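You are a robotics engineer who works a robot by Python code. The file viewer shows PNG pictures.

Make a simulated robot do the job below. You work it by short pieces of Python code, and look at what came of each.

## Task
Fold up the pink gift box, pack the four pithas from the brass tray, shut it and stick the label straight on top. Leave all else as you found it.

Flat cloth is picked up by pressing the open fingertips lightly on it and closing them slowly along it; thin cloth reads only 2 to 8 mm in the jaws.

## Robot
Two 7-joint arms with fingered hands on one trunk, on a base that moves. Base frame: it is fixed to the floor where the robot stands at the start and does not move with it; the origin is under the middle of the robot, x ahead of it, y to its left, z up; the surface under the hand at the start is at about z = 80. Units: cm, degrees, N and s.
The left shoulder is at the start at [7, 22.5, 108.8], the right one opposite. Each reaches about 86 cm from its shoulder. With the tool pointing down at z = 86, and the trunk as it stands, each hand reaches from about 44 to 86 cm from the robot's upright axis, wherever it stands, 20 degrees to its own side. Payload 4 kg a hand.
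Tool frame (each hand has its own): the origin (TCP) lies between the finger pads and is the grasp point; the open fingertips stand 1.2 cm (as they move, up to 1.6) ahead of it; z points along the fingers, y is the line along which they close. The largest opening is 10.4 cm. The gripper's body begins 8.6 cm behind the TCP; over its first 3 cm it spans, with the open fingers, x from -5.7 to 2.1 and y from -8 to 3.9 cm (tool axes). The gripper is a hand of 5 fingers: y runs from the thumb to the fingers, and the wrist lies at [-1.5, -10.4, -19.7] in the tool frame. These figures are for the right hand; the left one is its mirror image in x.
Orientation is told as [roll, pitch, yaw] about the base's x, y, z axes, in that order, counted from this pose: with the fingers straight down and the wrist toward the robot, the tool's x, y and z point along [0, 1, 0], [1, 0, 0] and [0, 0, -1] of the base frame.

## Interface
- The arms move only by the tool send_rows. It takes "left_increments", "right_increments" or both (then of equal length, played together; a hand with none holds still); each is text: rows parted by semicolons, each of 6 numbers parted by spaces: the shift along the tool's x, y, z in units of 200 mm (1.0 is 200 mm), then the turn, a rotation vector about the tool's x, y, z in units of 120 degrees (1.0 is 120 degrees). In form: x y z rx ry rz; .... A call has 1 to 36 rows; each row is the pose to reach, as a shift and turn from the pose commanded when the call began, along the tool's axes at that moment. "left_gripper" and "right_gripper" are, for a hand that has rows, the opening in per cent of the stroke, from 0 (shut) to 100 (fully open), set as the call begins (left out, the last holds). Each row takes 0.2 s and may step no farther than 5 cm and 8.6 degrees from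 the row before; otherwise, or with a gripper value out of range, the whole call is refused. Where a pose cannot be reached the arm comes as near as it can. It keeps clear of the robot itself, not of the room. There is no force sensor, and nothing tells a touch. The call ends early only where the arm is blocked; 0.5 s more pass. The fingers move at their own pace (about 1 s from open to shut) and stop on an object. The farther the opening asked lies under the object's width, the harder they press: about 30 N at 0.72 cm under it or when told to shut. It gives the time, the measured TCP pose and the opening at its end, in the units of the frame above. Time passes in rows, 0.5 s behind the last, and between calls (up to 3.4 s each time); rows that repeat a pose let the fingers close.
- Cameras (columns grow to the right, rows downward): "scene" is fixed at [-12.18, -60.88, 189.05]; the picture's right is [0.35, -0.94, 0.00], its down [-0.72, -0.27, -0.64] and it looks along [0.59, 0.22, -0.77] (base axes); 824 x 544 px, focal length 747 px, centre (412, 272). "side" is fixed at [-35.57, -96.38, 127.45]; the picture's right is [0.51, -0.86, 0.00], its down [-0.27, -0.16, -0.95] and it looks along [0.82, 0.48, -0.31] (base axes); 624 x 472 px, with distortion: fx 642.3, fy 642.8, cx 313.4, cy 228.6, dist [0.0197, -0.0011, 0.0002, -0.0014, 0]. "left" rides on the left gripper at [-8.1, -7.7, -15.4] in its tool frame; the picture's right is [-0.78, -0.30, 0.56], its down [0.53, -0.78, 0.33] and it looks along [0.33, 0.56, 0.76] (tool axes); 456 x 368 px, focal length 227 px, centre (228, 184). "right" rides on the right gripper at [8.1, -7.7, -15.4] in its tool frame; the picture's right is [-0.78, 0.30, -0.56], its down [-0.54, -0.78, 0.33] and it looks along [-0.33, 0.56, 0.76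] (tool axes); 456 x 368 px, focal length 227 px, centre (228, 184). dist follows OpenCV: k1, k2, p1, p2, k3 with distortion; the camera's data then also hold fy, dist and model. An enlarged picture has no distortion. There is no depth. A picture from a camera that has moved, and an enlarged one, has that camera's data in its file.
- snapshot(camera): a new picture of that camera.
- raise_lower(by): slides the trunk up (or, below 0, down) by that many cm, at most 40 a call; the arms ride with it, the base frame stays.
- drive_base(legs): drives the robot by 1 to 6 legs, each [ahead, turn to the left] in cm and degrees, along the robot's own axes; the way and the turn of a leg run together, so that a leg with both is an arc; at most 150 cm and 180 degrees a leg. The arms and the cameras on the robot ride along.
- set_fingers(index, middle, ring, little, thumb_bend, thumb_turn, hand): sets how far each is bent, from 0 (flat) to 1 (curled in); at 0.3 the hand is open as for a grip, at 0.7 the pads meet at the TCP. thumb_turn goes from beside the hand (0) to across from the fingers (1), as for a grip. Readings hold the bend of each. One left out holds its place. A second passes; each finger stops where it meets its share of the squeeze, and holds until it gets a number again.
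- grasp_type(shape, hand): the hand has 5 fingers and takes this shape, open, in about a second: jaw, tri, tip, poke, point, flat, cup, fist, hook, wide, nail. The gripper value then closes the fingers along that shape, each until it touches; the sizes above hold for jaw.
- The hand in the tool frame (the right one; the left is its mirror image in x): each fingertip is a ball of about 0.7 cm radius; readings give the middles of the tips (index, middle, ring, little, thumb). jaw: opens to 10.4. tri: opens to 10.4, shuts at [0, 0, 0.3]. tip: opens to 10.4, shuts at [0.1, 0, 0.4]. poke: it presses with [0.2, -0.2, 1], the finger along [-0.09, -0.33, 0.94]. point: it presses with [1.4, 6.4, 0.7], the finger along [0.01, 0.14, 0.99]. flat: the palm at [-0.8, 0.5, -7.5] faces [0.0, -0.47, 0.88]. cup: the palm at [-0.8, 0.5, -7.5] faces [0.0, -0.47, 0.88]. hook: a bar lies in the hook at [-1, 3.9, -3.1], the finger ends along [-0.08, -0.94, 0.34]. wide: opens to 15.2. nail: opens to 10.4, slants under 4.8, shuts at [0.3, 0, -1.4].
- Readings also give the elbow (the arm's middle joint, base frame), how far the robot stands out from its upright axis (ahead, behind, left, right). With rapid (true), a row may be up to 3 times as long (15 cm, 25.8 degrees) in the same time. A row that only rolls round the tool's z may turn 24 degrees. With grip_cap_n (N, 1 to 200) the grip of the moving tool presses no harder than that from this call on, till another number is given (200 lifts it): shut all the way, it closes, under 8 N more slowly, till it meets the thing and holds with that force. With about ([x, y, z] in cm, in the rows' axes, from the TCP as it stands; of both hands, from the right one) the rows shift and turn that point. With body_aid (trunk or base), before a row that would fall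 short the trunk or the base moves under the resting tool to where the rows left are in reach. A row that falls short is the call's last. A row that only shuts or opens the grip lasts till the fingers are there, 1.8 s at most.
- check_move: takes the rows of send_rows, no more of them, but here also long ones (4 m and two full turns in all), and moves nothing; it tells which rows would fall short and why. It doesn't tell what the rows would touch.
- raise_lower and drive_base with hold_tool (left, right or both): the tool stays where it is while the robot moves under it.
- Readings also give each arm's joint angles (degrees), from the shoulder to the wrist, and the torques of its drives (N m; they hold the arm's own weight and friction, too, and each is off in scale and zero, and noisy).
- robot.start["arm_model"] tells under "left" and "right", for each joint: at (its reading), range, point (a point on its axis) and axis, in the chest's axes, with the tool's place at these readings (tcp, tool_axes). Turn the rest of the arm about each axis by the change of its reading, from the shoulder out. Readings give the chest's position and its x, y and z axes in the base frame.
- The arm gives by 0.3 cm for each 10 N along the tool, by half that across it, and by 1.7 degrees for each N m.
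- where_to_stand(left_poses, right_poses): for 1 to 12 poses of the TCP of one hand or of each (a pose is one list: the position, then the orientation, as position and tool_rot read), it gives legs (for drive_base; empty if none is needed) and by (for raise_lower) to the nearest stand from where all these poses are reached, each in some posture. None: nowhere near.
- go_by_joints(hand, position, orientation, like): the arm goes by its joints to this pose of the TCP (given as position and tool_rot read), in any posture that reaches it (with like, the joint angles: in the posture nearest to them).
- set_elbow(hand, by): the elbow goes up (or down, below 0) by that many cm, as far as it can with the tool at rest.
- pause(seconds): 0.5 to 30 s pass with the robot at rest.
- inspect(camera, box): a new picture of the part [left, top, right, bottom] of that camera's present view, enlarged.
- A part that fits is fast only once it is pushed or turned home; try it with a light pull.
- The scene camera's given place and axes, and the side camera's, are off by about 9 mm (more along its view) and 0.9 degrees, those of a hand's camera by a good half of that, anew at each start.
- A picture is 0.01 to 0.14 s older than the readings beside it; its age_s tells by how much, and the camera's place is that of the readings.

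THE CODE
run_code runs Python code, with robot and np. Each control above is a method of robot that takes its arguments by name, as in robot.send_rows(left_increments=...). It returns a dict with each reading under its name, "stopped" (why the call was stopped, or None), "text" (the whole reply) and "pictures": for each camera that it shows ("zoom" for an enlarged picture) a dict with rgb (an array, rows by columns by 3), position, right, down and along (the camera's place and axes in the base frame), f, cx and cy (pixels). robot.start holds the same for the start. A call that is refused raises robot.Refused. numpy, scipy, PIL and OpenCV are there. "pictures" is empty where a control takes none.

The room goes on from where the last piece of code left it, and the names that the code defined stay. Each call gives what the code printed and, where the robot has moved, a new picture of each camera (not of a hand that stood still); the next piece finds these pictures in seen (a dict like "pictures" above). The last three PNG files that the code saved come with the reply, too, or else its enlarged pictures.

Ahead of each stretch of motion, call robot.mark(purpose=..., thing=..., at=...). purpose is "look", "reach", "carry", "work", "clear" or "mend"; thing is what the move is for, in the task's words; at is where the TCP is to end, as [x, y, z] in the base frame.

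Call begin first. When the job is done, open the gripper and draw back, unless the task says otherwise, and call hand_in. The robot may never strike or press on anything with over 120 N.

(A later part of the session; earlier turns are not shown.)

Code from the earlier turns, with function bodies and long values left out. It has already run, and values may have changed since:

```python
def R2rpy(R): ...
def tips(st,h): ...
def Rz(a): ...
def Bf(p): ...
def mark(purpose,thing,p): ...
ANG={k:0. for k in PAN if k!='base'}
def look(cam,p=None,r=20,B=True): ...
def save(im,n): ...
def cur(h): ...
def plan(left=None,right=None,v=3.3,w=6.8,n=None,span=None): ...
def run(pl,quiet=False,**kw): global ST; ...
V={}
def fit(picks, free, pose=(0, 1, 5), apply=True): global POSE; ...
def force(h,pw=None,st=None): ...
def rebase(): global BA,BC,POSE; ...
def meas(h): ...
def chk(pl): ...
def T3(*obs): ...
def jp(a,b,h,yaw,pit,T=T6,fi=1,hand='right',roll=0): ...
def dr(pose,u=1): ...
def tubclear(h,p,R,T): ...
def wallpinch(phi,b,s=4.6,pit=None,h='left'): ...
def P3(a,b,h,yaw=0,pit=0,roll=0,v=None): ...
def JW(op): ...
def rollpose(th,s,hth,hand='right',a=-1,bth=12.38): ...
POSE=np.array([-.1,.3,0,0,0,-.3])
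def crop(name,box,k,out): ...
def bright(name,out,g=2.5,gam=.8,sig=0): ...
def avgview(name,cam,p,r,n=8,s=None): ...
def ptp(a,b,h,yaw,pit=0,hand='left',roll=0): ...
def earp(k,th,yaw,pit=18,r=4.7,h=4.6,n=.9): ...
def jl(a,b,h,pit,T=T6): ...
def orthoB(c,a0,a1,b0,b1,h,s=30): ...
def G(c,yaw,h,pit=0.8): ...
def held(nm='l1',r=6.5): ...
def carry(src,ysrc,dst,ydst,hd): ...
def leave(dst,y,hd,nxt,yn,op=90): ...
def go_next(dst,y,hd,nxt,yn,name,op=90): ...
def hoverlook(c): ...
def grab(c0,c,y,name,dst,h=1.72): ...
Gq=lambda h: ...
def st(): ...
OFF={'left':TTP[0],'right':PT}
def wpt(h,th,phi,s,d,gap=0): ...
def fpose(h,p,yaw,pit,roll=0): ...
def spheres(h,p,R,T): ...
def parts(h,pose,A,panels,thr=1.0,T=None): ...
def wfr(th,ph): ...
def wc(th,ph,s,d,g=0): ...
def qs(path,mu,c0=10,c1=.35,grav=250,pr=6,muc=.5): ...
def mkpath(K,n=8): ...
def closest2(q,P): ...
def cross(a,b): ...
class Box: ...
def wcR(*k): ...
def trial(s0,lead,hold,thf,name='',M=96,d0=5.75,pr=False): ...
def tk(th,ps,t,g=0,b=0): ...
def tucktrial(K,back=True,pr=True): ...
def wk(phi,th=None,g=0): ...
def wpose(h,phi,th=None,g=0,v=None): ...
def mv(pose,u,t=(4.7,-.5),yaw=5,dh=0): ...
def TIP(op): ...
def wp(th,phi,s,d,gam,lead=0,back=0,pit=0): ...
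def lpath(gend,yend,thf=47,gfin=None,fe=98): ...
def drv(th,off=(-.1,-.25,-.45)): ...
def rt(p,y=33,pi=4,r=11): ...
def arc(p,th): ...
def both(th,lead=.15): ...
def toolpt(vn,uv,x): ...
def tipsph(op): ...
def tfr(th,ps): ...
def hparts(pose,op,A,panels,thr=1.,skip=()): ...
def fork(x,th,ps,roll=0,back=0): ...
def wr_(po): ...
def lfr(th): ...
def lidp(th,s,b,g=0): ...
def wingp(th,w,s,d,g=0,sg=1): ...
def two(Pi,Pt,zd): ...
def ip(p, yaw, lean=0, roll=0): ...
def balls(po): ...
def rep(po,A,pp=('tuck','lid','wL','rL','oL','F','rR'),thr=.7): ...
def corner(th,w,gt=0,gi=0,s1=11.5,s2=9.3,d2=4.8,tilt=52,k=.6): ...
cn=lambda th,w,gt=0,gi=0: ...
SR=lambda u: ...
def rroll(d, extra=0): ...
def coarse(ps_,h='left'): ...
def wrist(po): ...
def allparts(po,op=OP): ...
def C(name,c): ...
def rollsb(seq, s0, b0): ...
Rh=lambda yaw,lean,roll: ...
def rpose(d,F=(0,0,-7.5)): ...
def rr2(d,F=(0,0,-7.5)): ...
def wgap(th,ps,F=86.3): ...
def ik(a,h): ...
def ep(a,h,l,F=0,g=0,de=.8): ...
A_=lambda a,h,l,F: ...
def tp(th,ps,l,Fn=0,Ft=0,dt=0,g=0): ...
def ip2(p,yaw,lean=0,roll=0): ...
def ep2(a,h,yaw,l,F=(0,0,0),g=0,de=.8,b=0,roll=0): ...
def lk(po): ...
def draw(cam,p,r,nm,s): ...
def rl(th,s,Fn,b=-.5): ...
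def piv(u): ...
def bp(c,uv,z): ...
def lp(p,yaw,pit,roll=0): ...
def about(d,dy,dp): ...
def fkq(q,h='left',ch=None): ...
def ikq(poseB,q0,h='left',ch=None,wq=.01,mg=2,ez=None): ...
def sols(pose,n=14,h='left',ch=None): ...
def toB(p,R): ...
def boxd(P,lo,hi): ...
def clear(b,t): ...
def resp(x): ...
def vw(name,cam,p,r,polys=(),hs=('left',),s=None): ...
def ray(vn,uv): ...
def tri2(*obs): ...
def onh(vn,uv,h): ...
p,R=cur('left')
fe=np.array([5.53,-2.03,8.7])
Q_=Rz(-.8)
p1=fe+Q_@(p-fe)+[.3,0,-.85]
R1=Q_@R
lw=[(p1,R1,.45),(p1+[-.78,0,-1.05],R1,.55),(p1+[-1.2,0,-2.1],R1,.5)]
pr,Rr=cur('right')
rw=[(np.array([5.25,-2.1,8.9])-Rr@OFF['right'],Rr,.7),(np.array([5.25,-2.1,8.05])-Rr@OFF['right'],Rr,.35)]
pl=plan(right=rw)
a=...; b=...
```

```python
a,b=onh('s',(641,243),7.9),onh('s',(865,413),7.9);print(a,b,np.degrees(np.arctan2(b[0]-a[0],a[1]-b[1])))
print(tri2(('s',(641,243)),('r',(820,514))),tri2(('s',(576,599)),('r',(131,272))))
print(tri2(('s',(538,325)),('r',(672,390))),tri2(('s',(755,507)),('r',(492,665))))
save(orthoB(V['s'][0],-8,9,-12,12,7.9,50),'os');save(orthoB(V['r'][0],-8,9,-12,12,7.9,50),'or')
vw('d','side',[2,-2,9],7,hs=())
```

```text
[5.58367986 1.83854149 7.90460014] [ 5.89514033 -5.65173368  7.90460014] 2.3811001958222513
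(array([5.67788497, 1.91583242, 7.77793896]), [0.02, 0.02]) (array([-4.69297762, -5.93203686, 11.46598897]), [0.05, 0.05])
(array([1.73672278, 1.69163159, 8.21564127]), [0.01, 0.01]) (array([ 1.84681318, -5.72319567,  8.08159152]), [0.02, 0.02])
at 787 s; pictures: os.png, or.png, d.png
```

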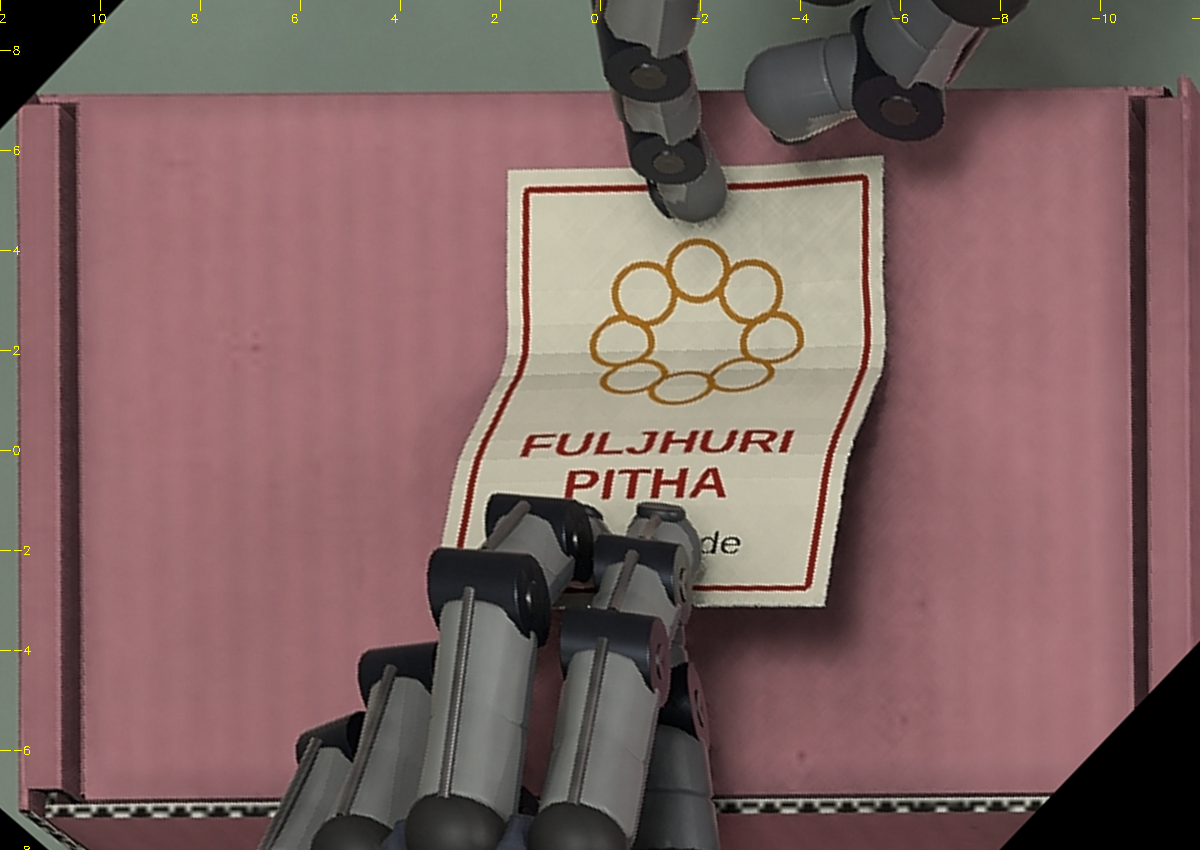

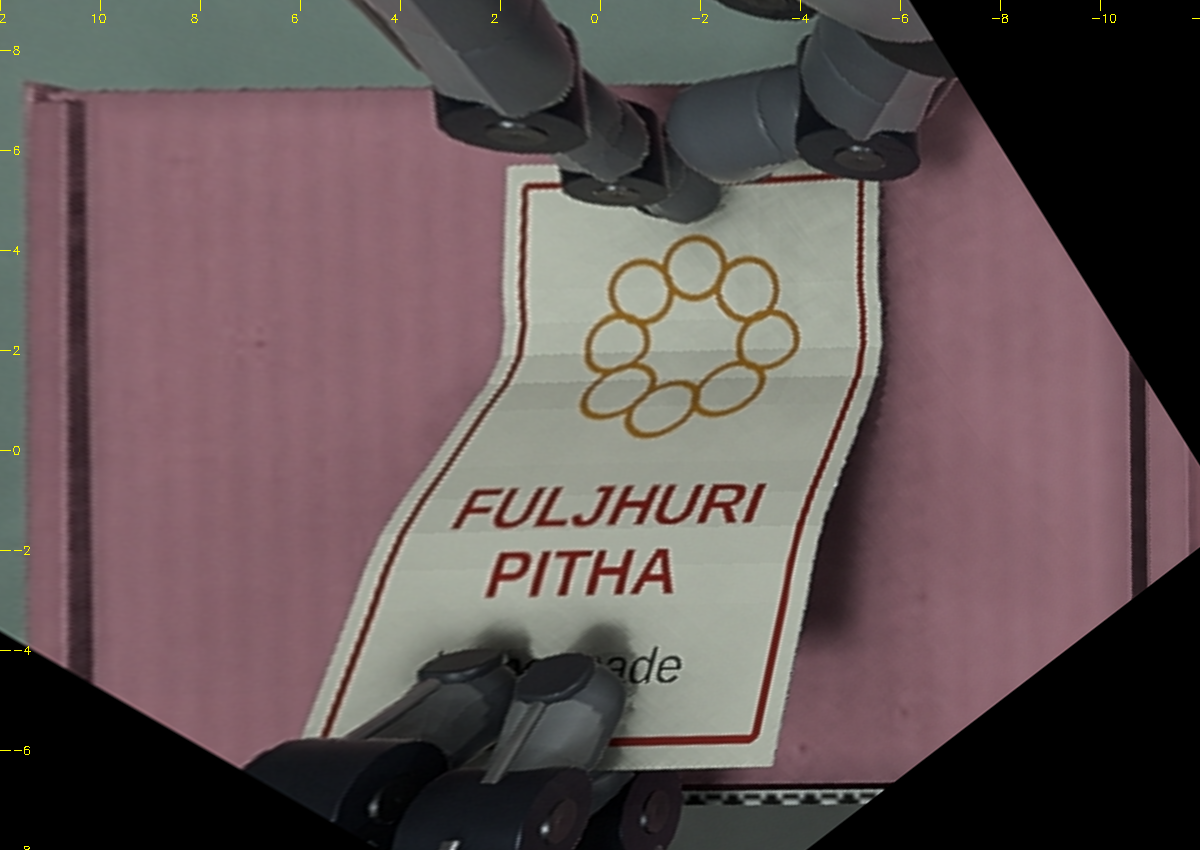

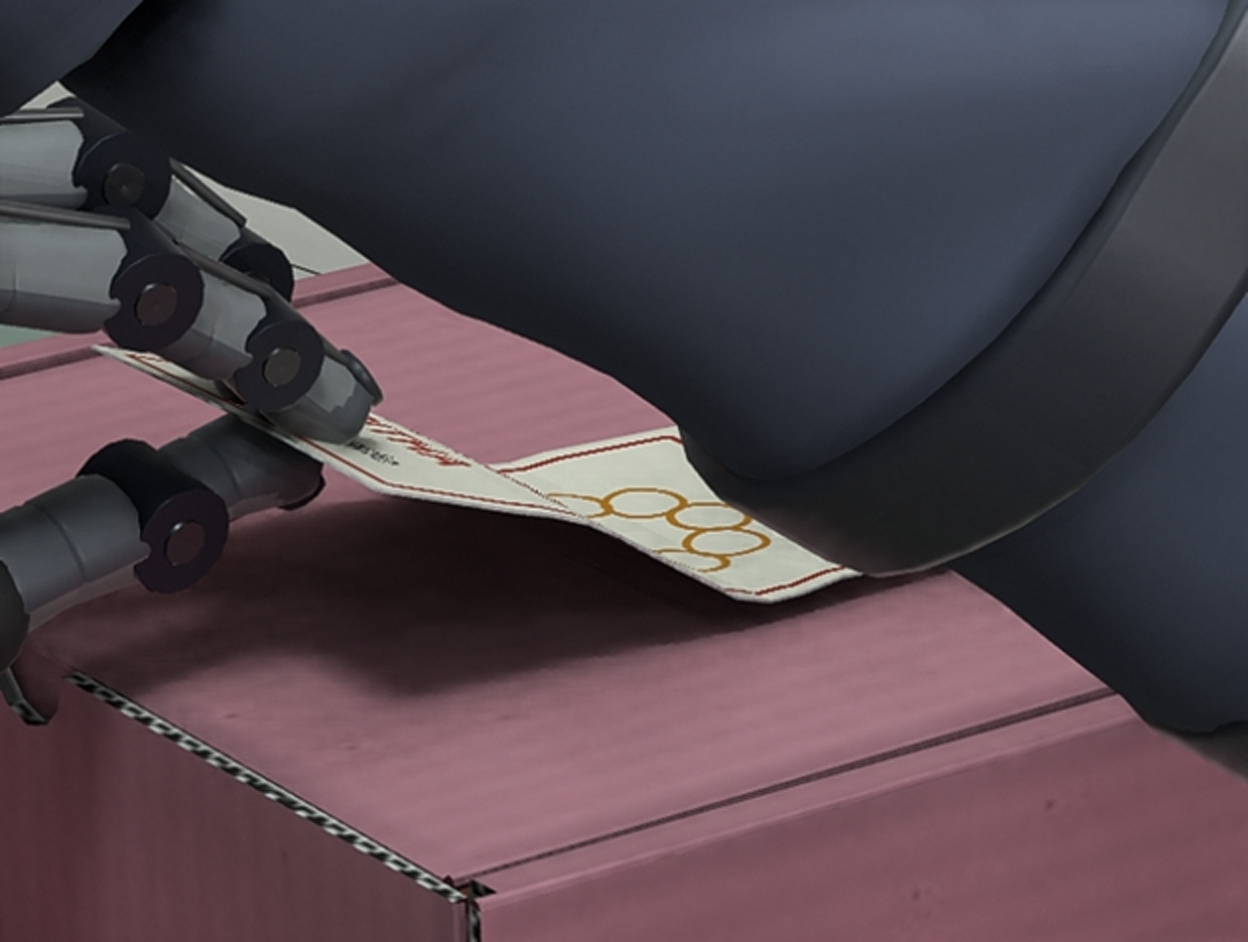

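```python
p,R=cur('left')
pl={'left':[(p+d,R) for d in ([0,0,.1],[-.1,0,.2],[-.6,0,.3],[-1.4,0,.3],[-2.5,0,.4],[-3.8,.2,.8],[-5,.6,1.5],[-5.8,1,2.])]}
if chk(pl):
    mark('clear','label',pl['left'][-1][0]);run(pl,left_gripper=10)
    pc=np.array([0,-2,8.])
    vw('s','scene',pc,10,hs=());vw('r','right',pc,8,hs=());vw('d','side',[0,-2,9],8,hs=())
```

```text
8 rows: ok
t 789.2 stopped None
left B [-9.93 -0.89 13.4 ] rpy [ -1.2 -77.9   1.6] err [0.16 0.23 0.01] [-0.3  0.1 -0.1] open 0.94 tri [0.69, 0.67, 1.0, 1.0, 0.67, 1.0]
   tips [[-9.36, -1.78, 14.36], [-9.43, 0.08, 14.39], [-16.44, 1.58, 14.35], [-16.96, 2.79, 14.35], [-9.95, -0.71, 12.54]]
   q [-33.5, 8.1, -34.7, 121.6, 16.8, 29.6, -32.4] tau [-1.82, -2.36, -1.62, 7.22, -0.32, 0.92, -0.06]
right B [ 7.04 -8.25  8.48] rpy [ 5.2  3.7 94.8] err [-0.15  0.    0.19] [-0.1  0.  -0.1] open 9.61 point [0.29, 1.0, 1.0, 1.0, 0.98, 0.87]
   tips [[5.12, -2.07, 8.17], [8.49, -8.42, 14.18], [10.13, -8.64, 14.62], [11.36, -8.45, 14.86], [5.22, -5.11, 11.17]]
   q [43.7, 34.1, -40.3, 99.5, 75.9, -85.2, -29.2] tau [13.9, 4.42, 5.07, 2.16, 0.46, 0.63, -0.1]
at 789 s; pictures: scene, right, left, side, s.png, r.png, d.png
```

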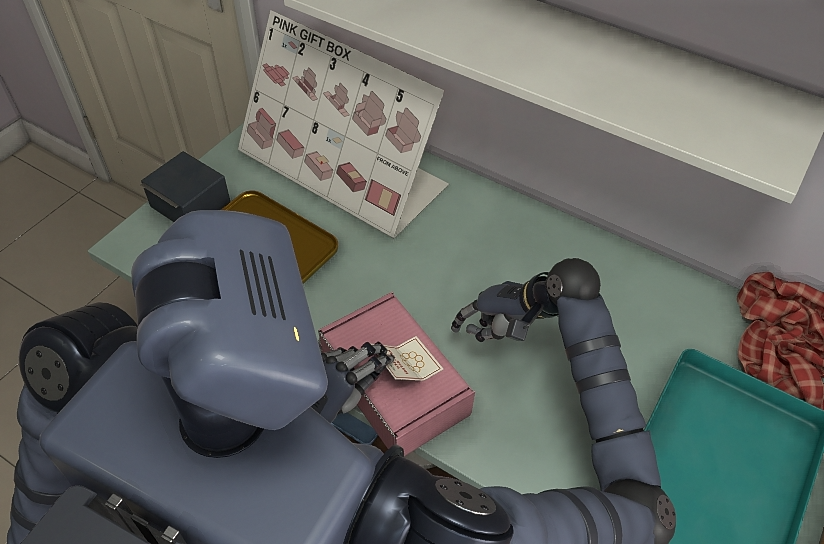

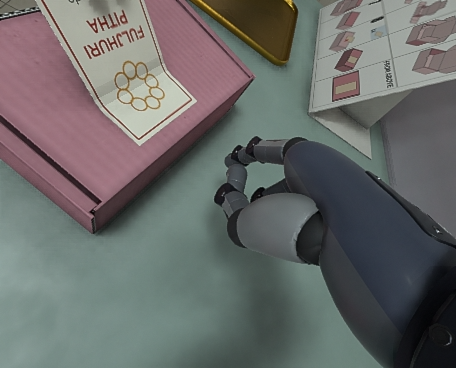

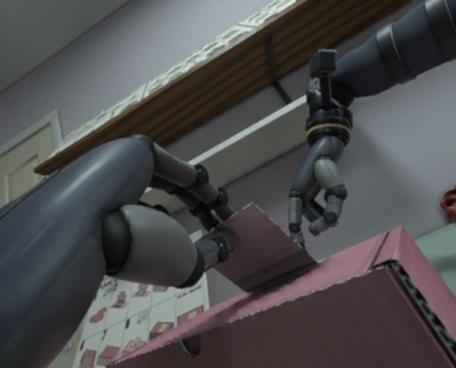

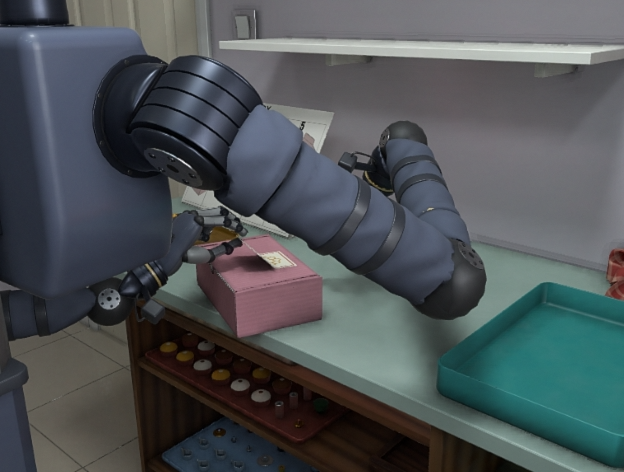

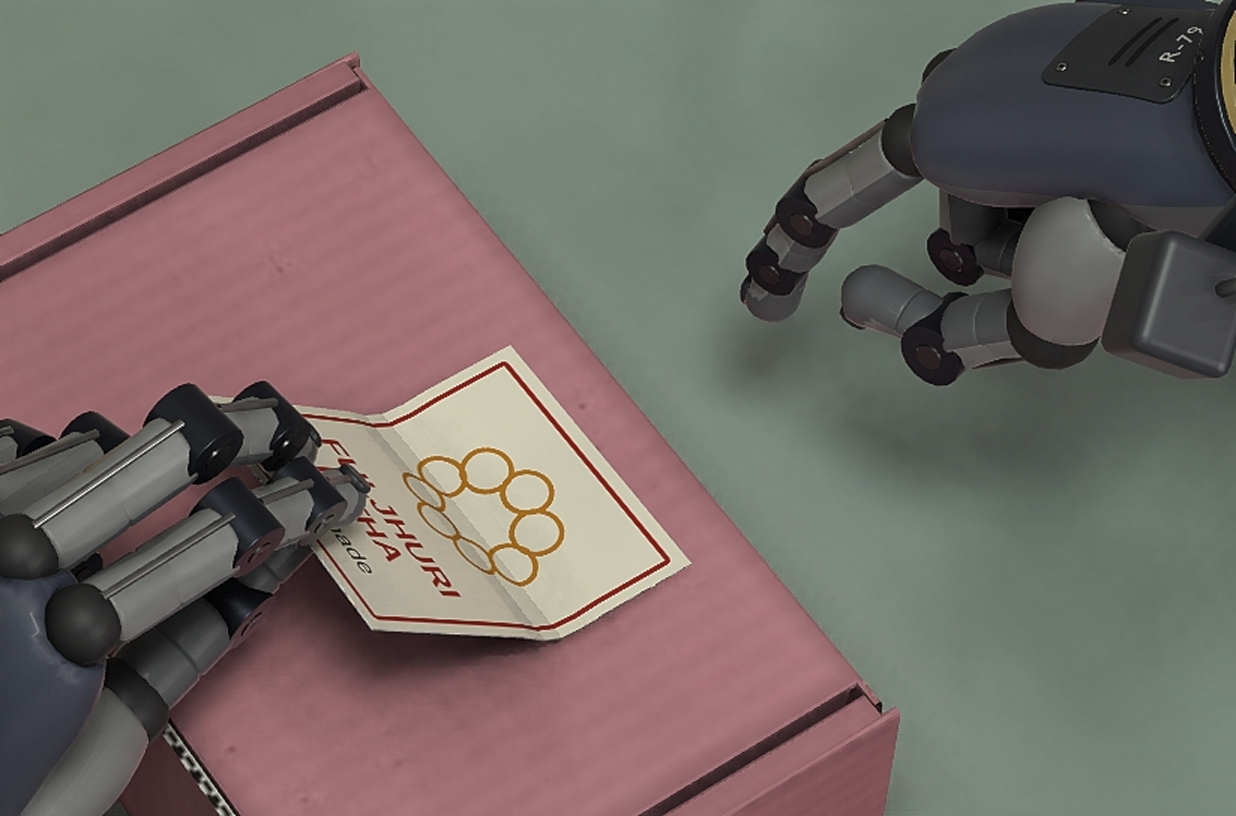

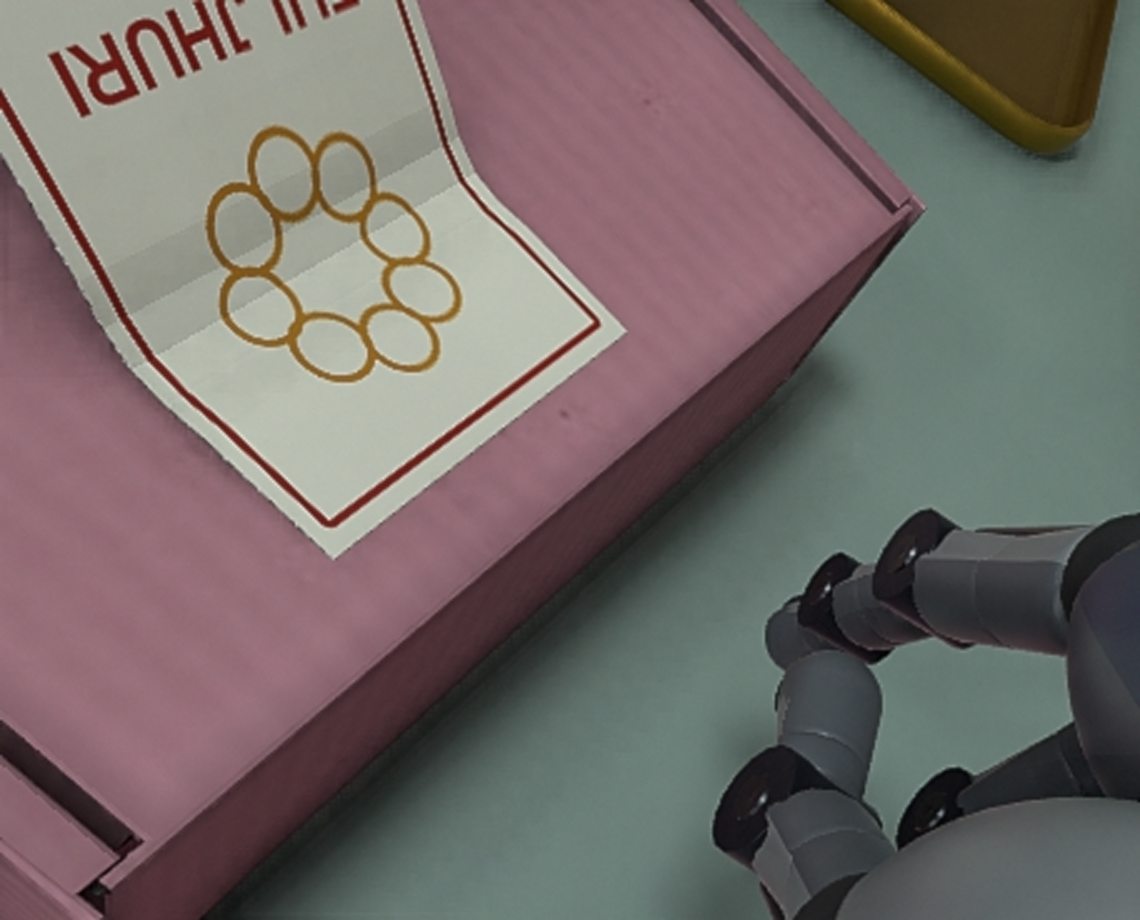

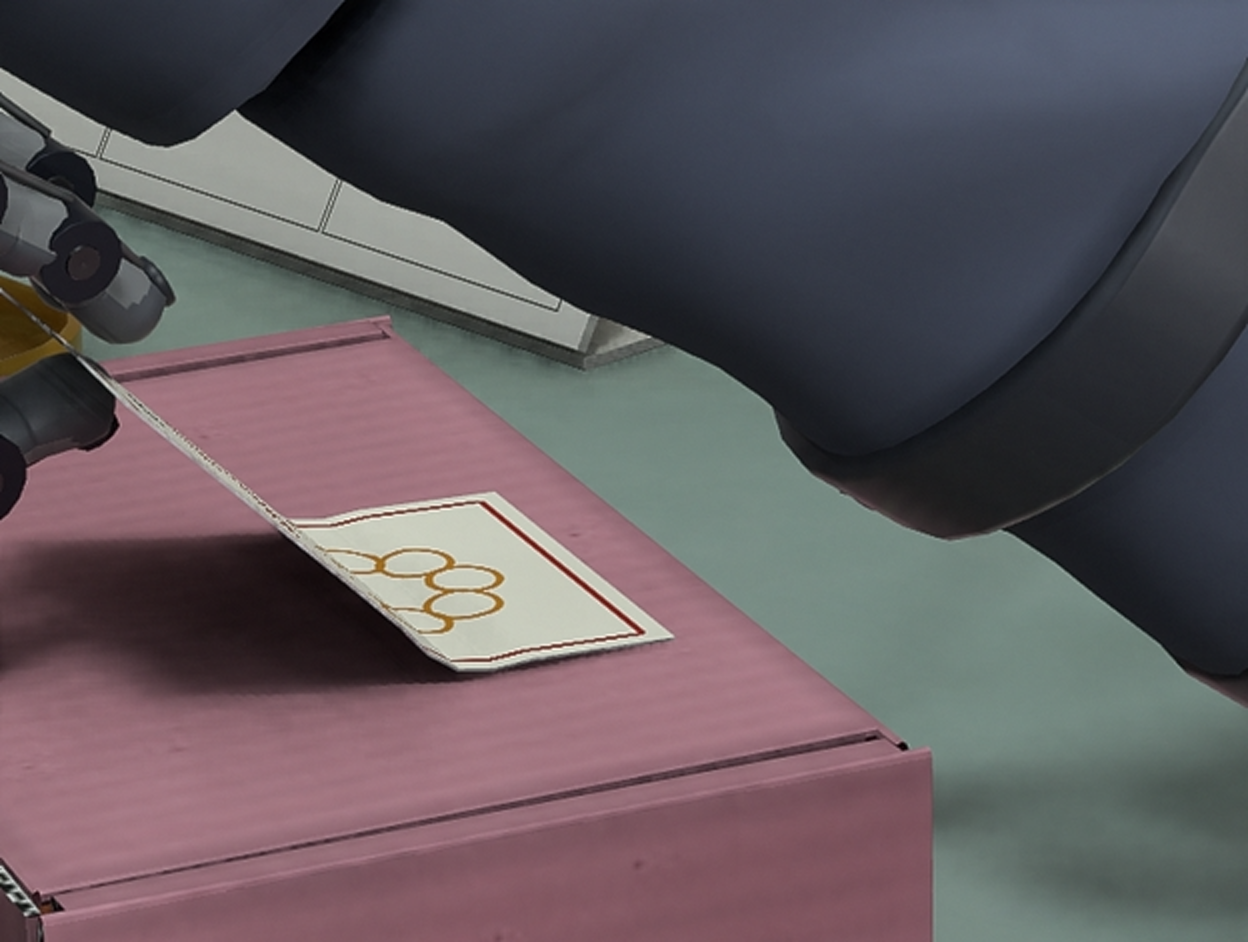

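```python
ST=robot.pause(seconds=.5)
vw('s','scene',[-7,-1,6],17,hs=());vw('d','side',[-8,-1,7],14,hs=());vw('l','left',Bf(tips(ST,'left')[4])+[1,0,0],4.5,hs=())
print(force('left'),ST['left_fingertips'],Bf(tips(ST,'left')))
```

```text
(array([ 3.3, -0.7,  1.9]), array([-0.5 ,  0.01, -0.29,  0.4 ,  0.13, -0.03, -0.01])) [[-0.9, 1.05, 0.35], [0.96, 1.07, 0.29], [2.51, -0.42, -6.54], [3.73, -0.53, -7.04], [0.2, -1.1, 0.33]] [[ -9.41158156  -1.7752874   14.40347951]
 [ -9.47751575   0.0844821   14.42606514]
 [-16.47741886   1.59138885  14.38036457]
 [-16.99683149   2.80819332  14.37049587]
 [ -9.88469602  -0.68884316  12.29903146]]
at 790 s; pictures: scene, side, s.png, d.png, l.png
```

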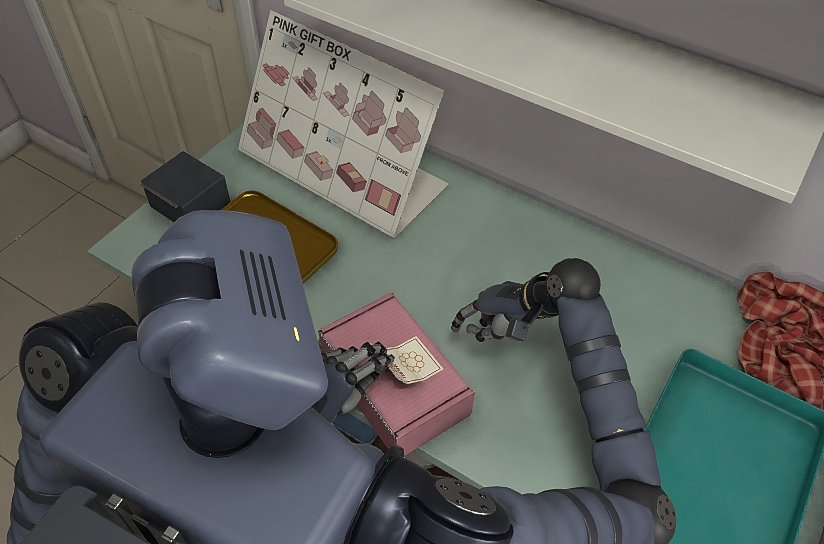

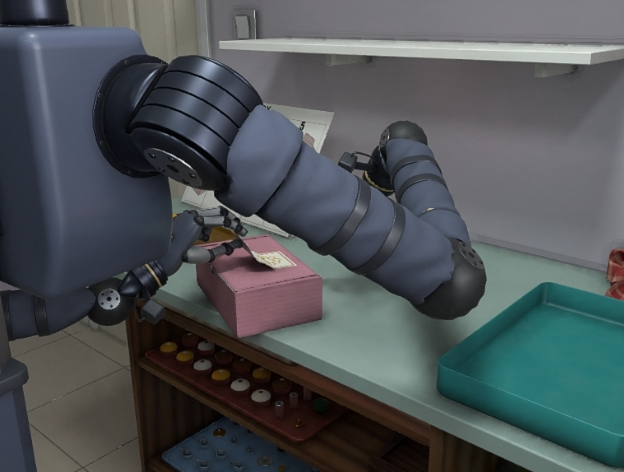

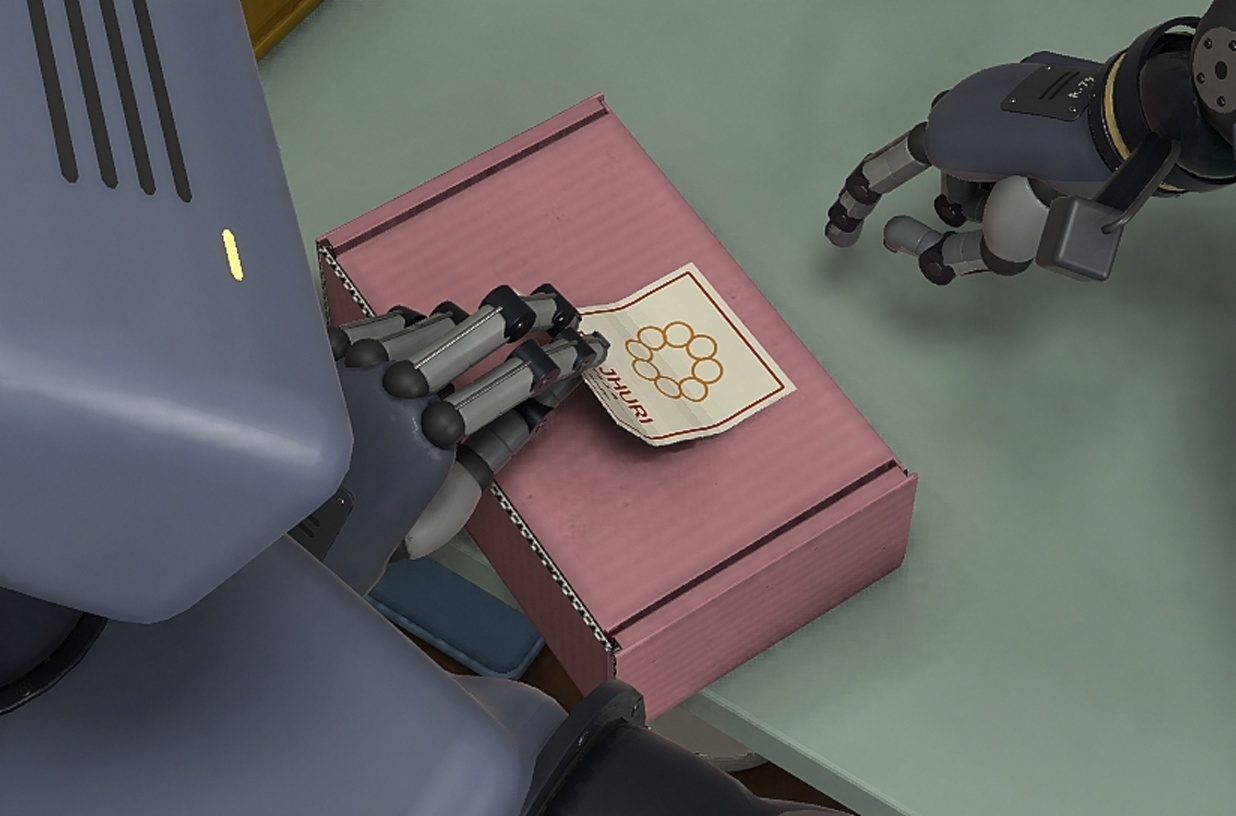

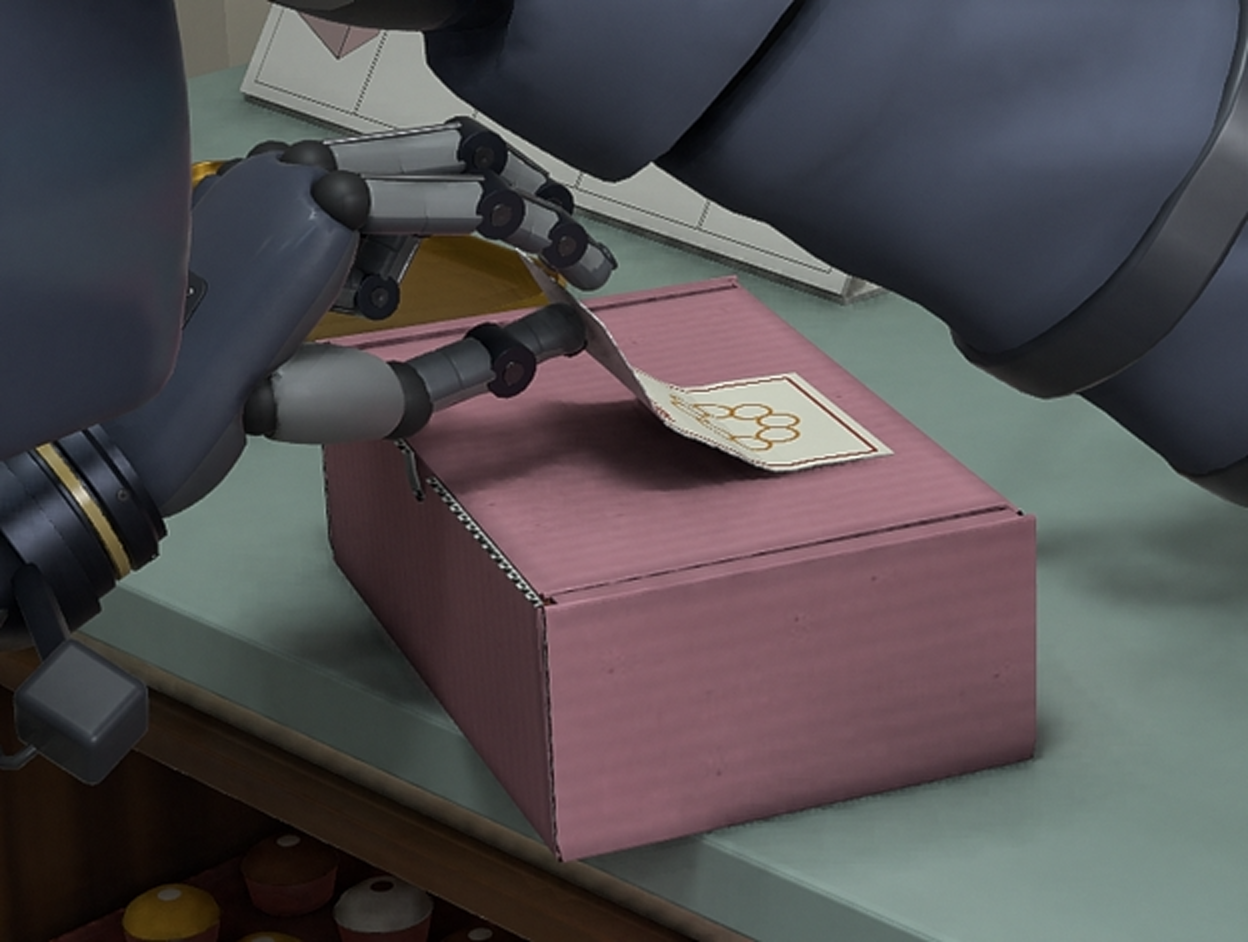

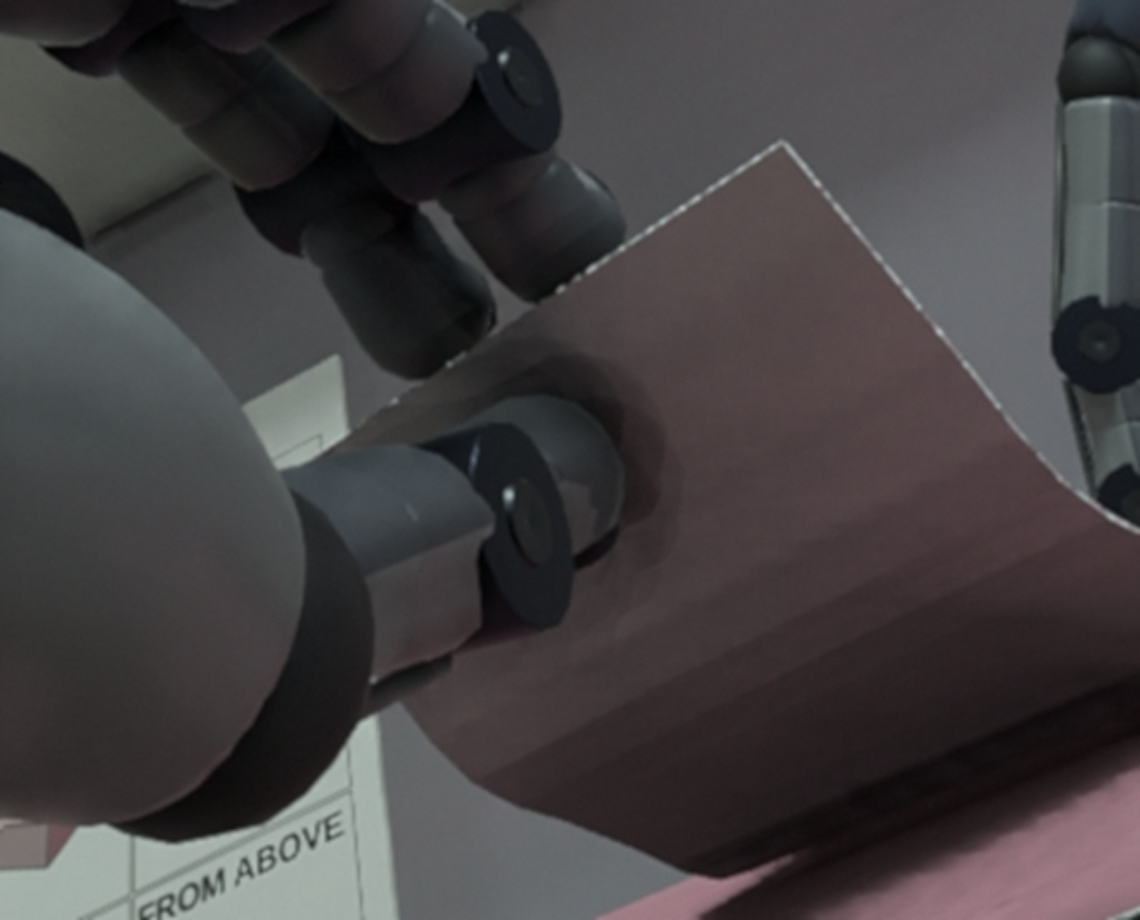

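```python
ANG['lid']=90.;ANG['tuck']=90.
POSE[0]=-6.5;POSE[5]=-10
fit([('s','oR',(7.2,-19.17,.15),(917,476)),('s','oL',(7.2,19.17,.15),(602,92)),('s','oL',(-7.2,19.17,.15),(316,241)),('s','oR',(-7.2,-19.17,.15),(617,655)),('s','base',(7.18,-11.6,0),(903,563)),
('d','base',(-7.18,-11.6,0),(561,861)),('d','base',(7.18,-11.6,0),(1033,757)),('d','oR',(7.2,-19.17,.15),(1036,516)),('d','oL',(7.2,19.17,.15),(735,276))],[])
rebase()
TE=np.array([[49.8,19.7,79.79],[40.1,-27,79.79],[35.5,-54.5,79.79]]);print([Bf(p).round(1) for p in TE])
print('edge',onh('s',(700,693),0),onh('s',(910,815),0),onh('s',(470,540),0),onh('d',(700,838),0),onh('d',(110,590),0))
print(Bf(tips(ST,'left')).round(2),R2rpy(meas('left')[1]),Bf(tips(ST,'right')[0]),R2rpy(meas('right')[1]))
print(onh('s',(692,262),7.9),onh('s',(797,388),7.9))
c=look('scene',[0,0,8],15);save(orthoB(c,-12,9,-14,14,7.9,40),'o')
```

```text
pose [-6.24  0.5   0.    0.    0.   -9.94] {} res [0.28 0.1  0.2  0.12 0.1  0.18 0.13 0.21 0.03]
box [ 46.71 -35.91  79.79] -34.66
[array([-29.1,  47.5,   0. ]), array([-10.5,   3.6,   0. ]), array([  1.3, -21.7,   0. ])]
edge [-3.26278029e+00 -1.16797776e+01  4.60014093e-03] [ 7.34147873e-01 -2.07329831e+01  4.60014093e-03] [-7.42358482e+00 -3.71218170e-01  4.60014093e-03] [-3.23968741e+00 -1.17127983e+01  4.60014093e-03] [-1.43089688e+01  1.29517276e+01  4.60014093e-03]
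[[ -2.73  -2.79  14.4 ]
 [ -3.12  -0.97  14.43]
 [-10.27  -0.69  14.38]
 [-11.     0.42  14.37]
 [ -3.39  -1.8   12.3 ]] [ -1.4        -78.          11.66358147] [11.62466301 -0.55622697  8.19291751] [  5.2          3.7        104.76358147]
[5.42235685 1.78899005 7.90460014] [ 5.4921207  -5.78070917  7.90460014]
at 790 s; pictures: o.png
```

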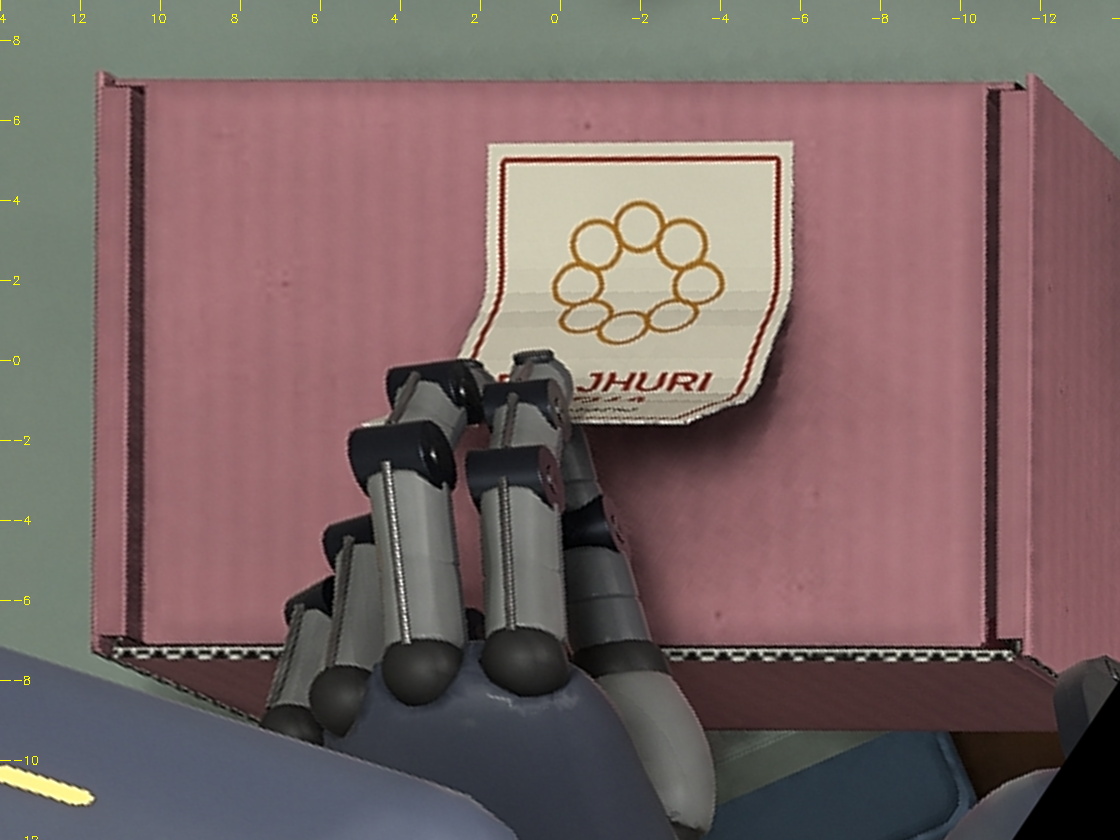

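```python
pr,Rr=cur('right');ro=lambda p:np.array(p,float)-Rr@OFF['right']
rw=[(ro([10.6,-1,10.2]),Rr,1.6),(ro([5,-3.5,10.3]),Rr,2.2),(ro([3.8,-3.9,8.9]),Rr,1.2),(ro([3.8,-3.9,8.0]),Rr,.45)]
p,R=cur('left')
pl=plan(right=rw);pl['left']=[(p,R)]*len(pl['right'])
lw=[(p+[-1.5,-.2,0],R,.7),(p+[-5.8,-1.0,0.1],R,1.4)]
coarse([w[:2] for w in lw]+[lp([-9,-4.5,9],11,72),lp([-8.8,-5,4.5],11,68),lp([0,-5,4.5],11,68)])
if chk(pl):
    mark('work','label',rw[-1][0]);run(pl,left_gripper=20);print(force('right'),ST['left_fingertips'])
    pc=np.array([0,-2,8.]);vw('s','scene',pc,11,hs=());vw('d','side',[-2,-2,9],9,hs=())
```

```text
every row is in reach
left 
9 rows: ok
t 792.2 stopped None
left B [-3.44 -2.24 13.36] rpy [ -1.  -78.1  11.5] err [ 0.07  0.02 -0.03] [-0.2 -0.1  0. ] open 2.1 tri [0.62, 0.62, 0.95, 0.96, 0.61, 1.0]
   tips [[-2.56, -3.02, 14.91], [-2.91, -1.19, 14.93], [-9.36, -0.7, 13.79], [-10.17, 0.22, 13.91], [-3.47, -2.39, 11.52]]
   q [-33.5, 8.2, -34.8, 121.5, 16.7, 29.8, -32.4] tau [-1.66, -2.12, -1.85, 7.07, -0.32, 0.8, -0.02]
right B [ 6.62 -9.73  8.71] rpy [  5.2   2.8 104.7] err [-0.16 -0.11  0.47] [ 0.8  0.2 -0.2] open 0.0 point [0.28, 1.0, 1.0, 1.0, 0.98, 0.87]
   tips [[3.66, -3.97, 8.5], [8.1, -9.74, 14.4], [9.75, -9.68, 14.84], [10.93, -9.29, 15.08], [4.29, -7.0, 11.45]]
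   q [34.3, 39.9, -38.2, 118.7, 73.9, -83.7, -19.0] tau [8.28, 6.97, 3.08, 0.93, 0.07, 0.33, -0.24]
(array([ 0.1,  0.2, -5.8]), array([-0.24,  2.3 ,  0.1 , -0.86,  0.18,  0.07, -0.12])) [[-0.94, 1.66, 0.39], [0.92, 1.68, 0.38], [2.59, -0.72, -5.51], [3.64, -0.73, -6.15], [-0.14, -1.82, 0.33]]
at 792 s; pictures: scene, right, left, side, s.png, d.png
```

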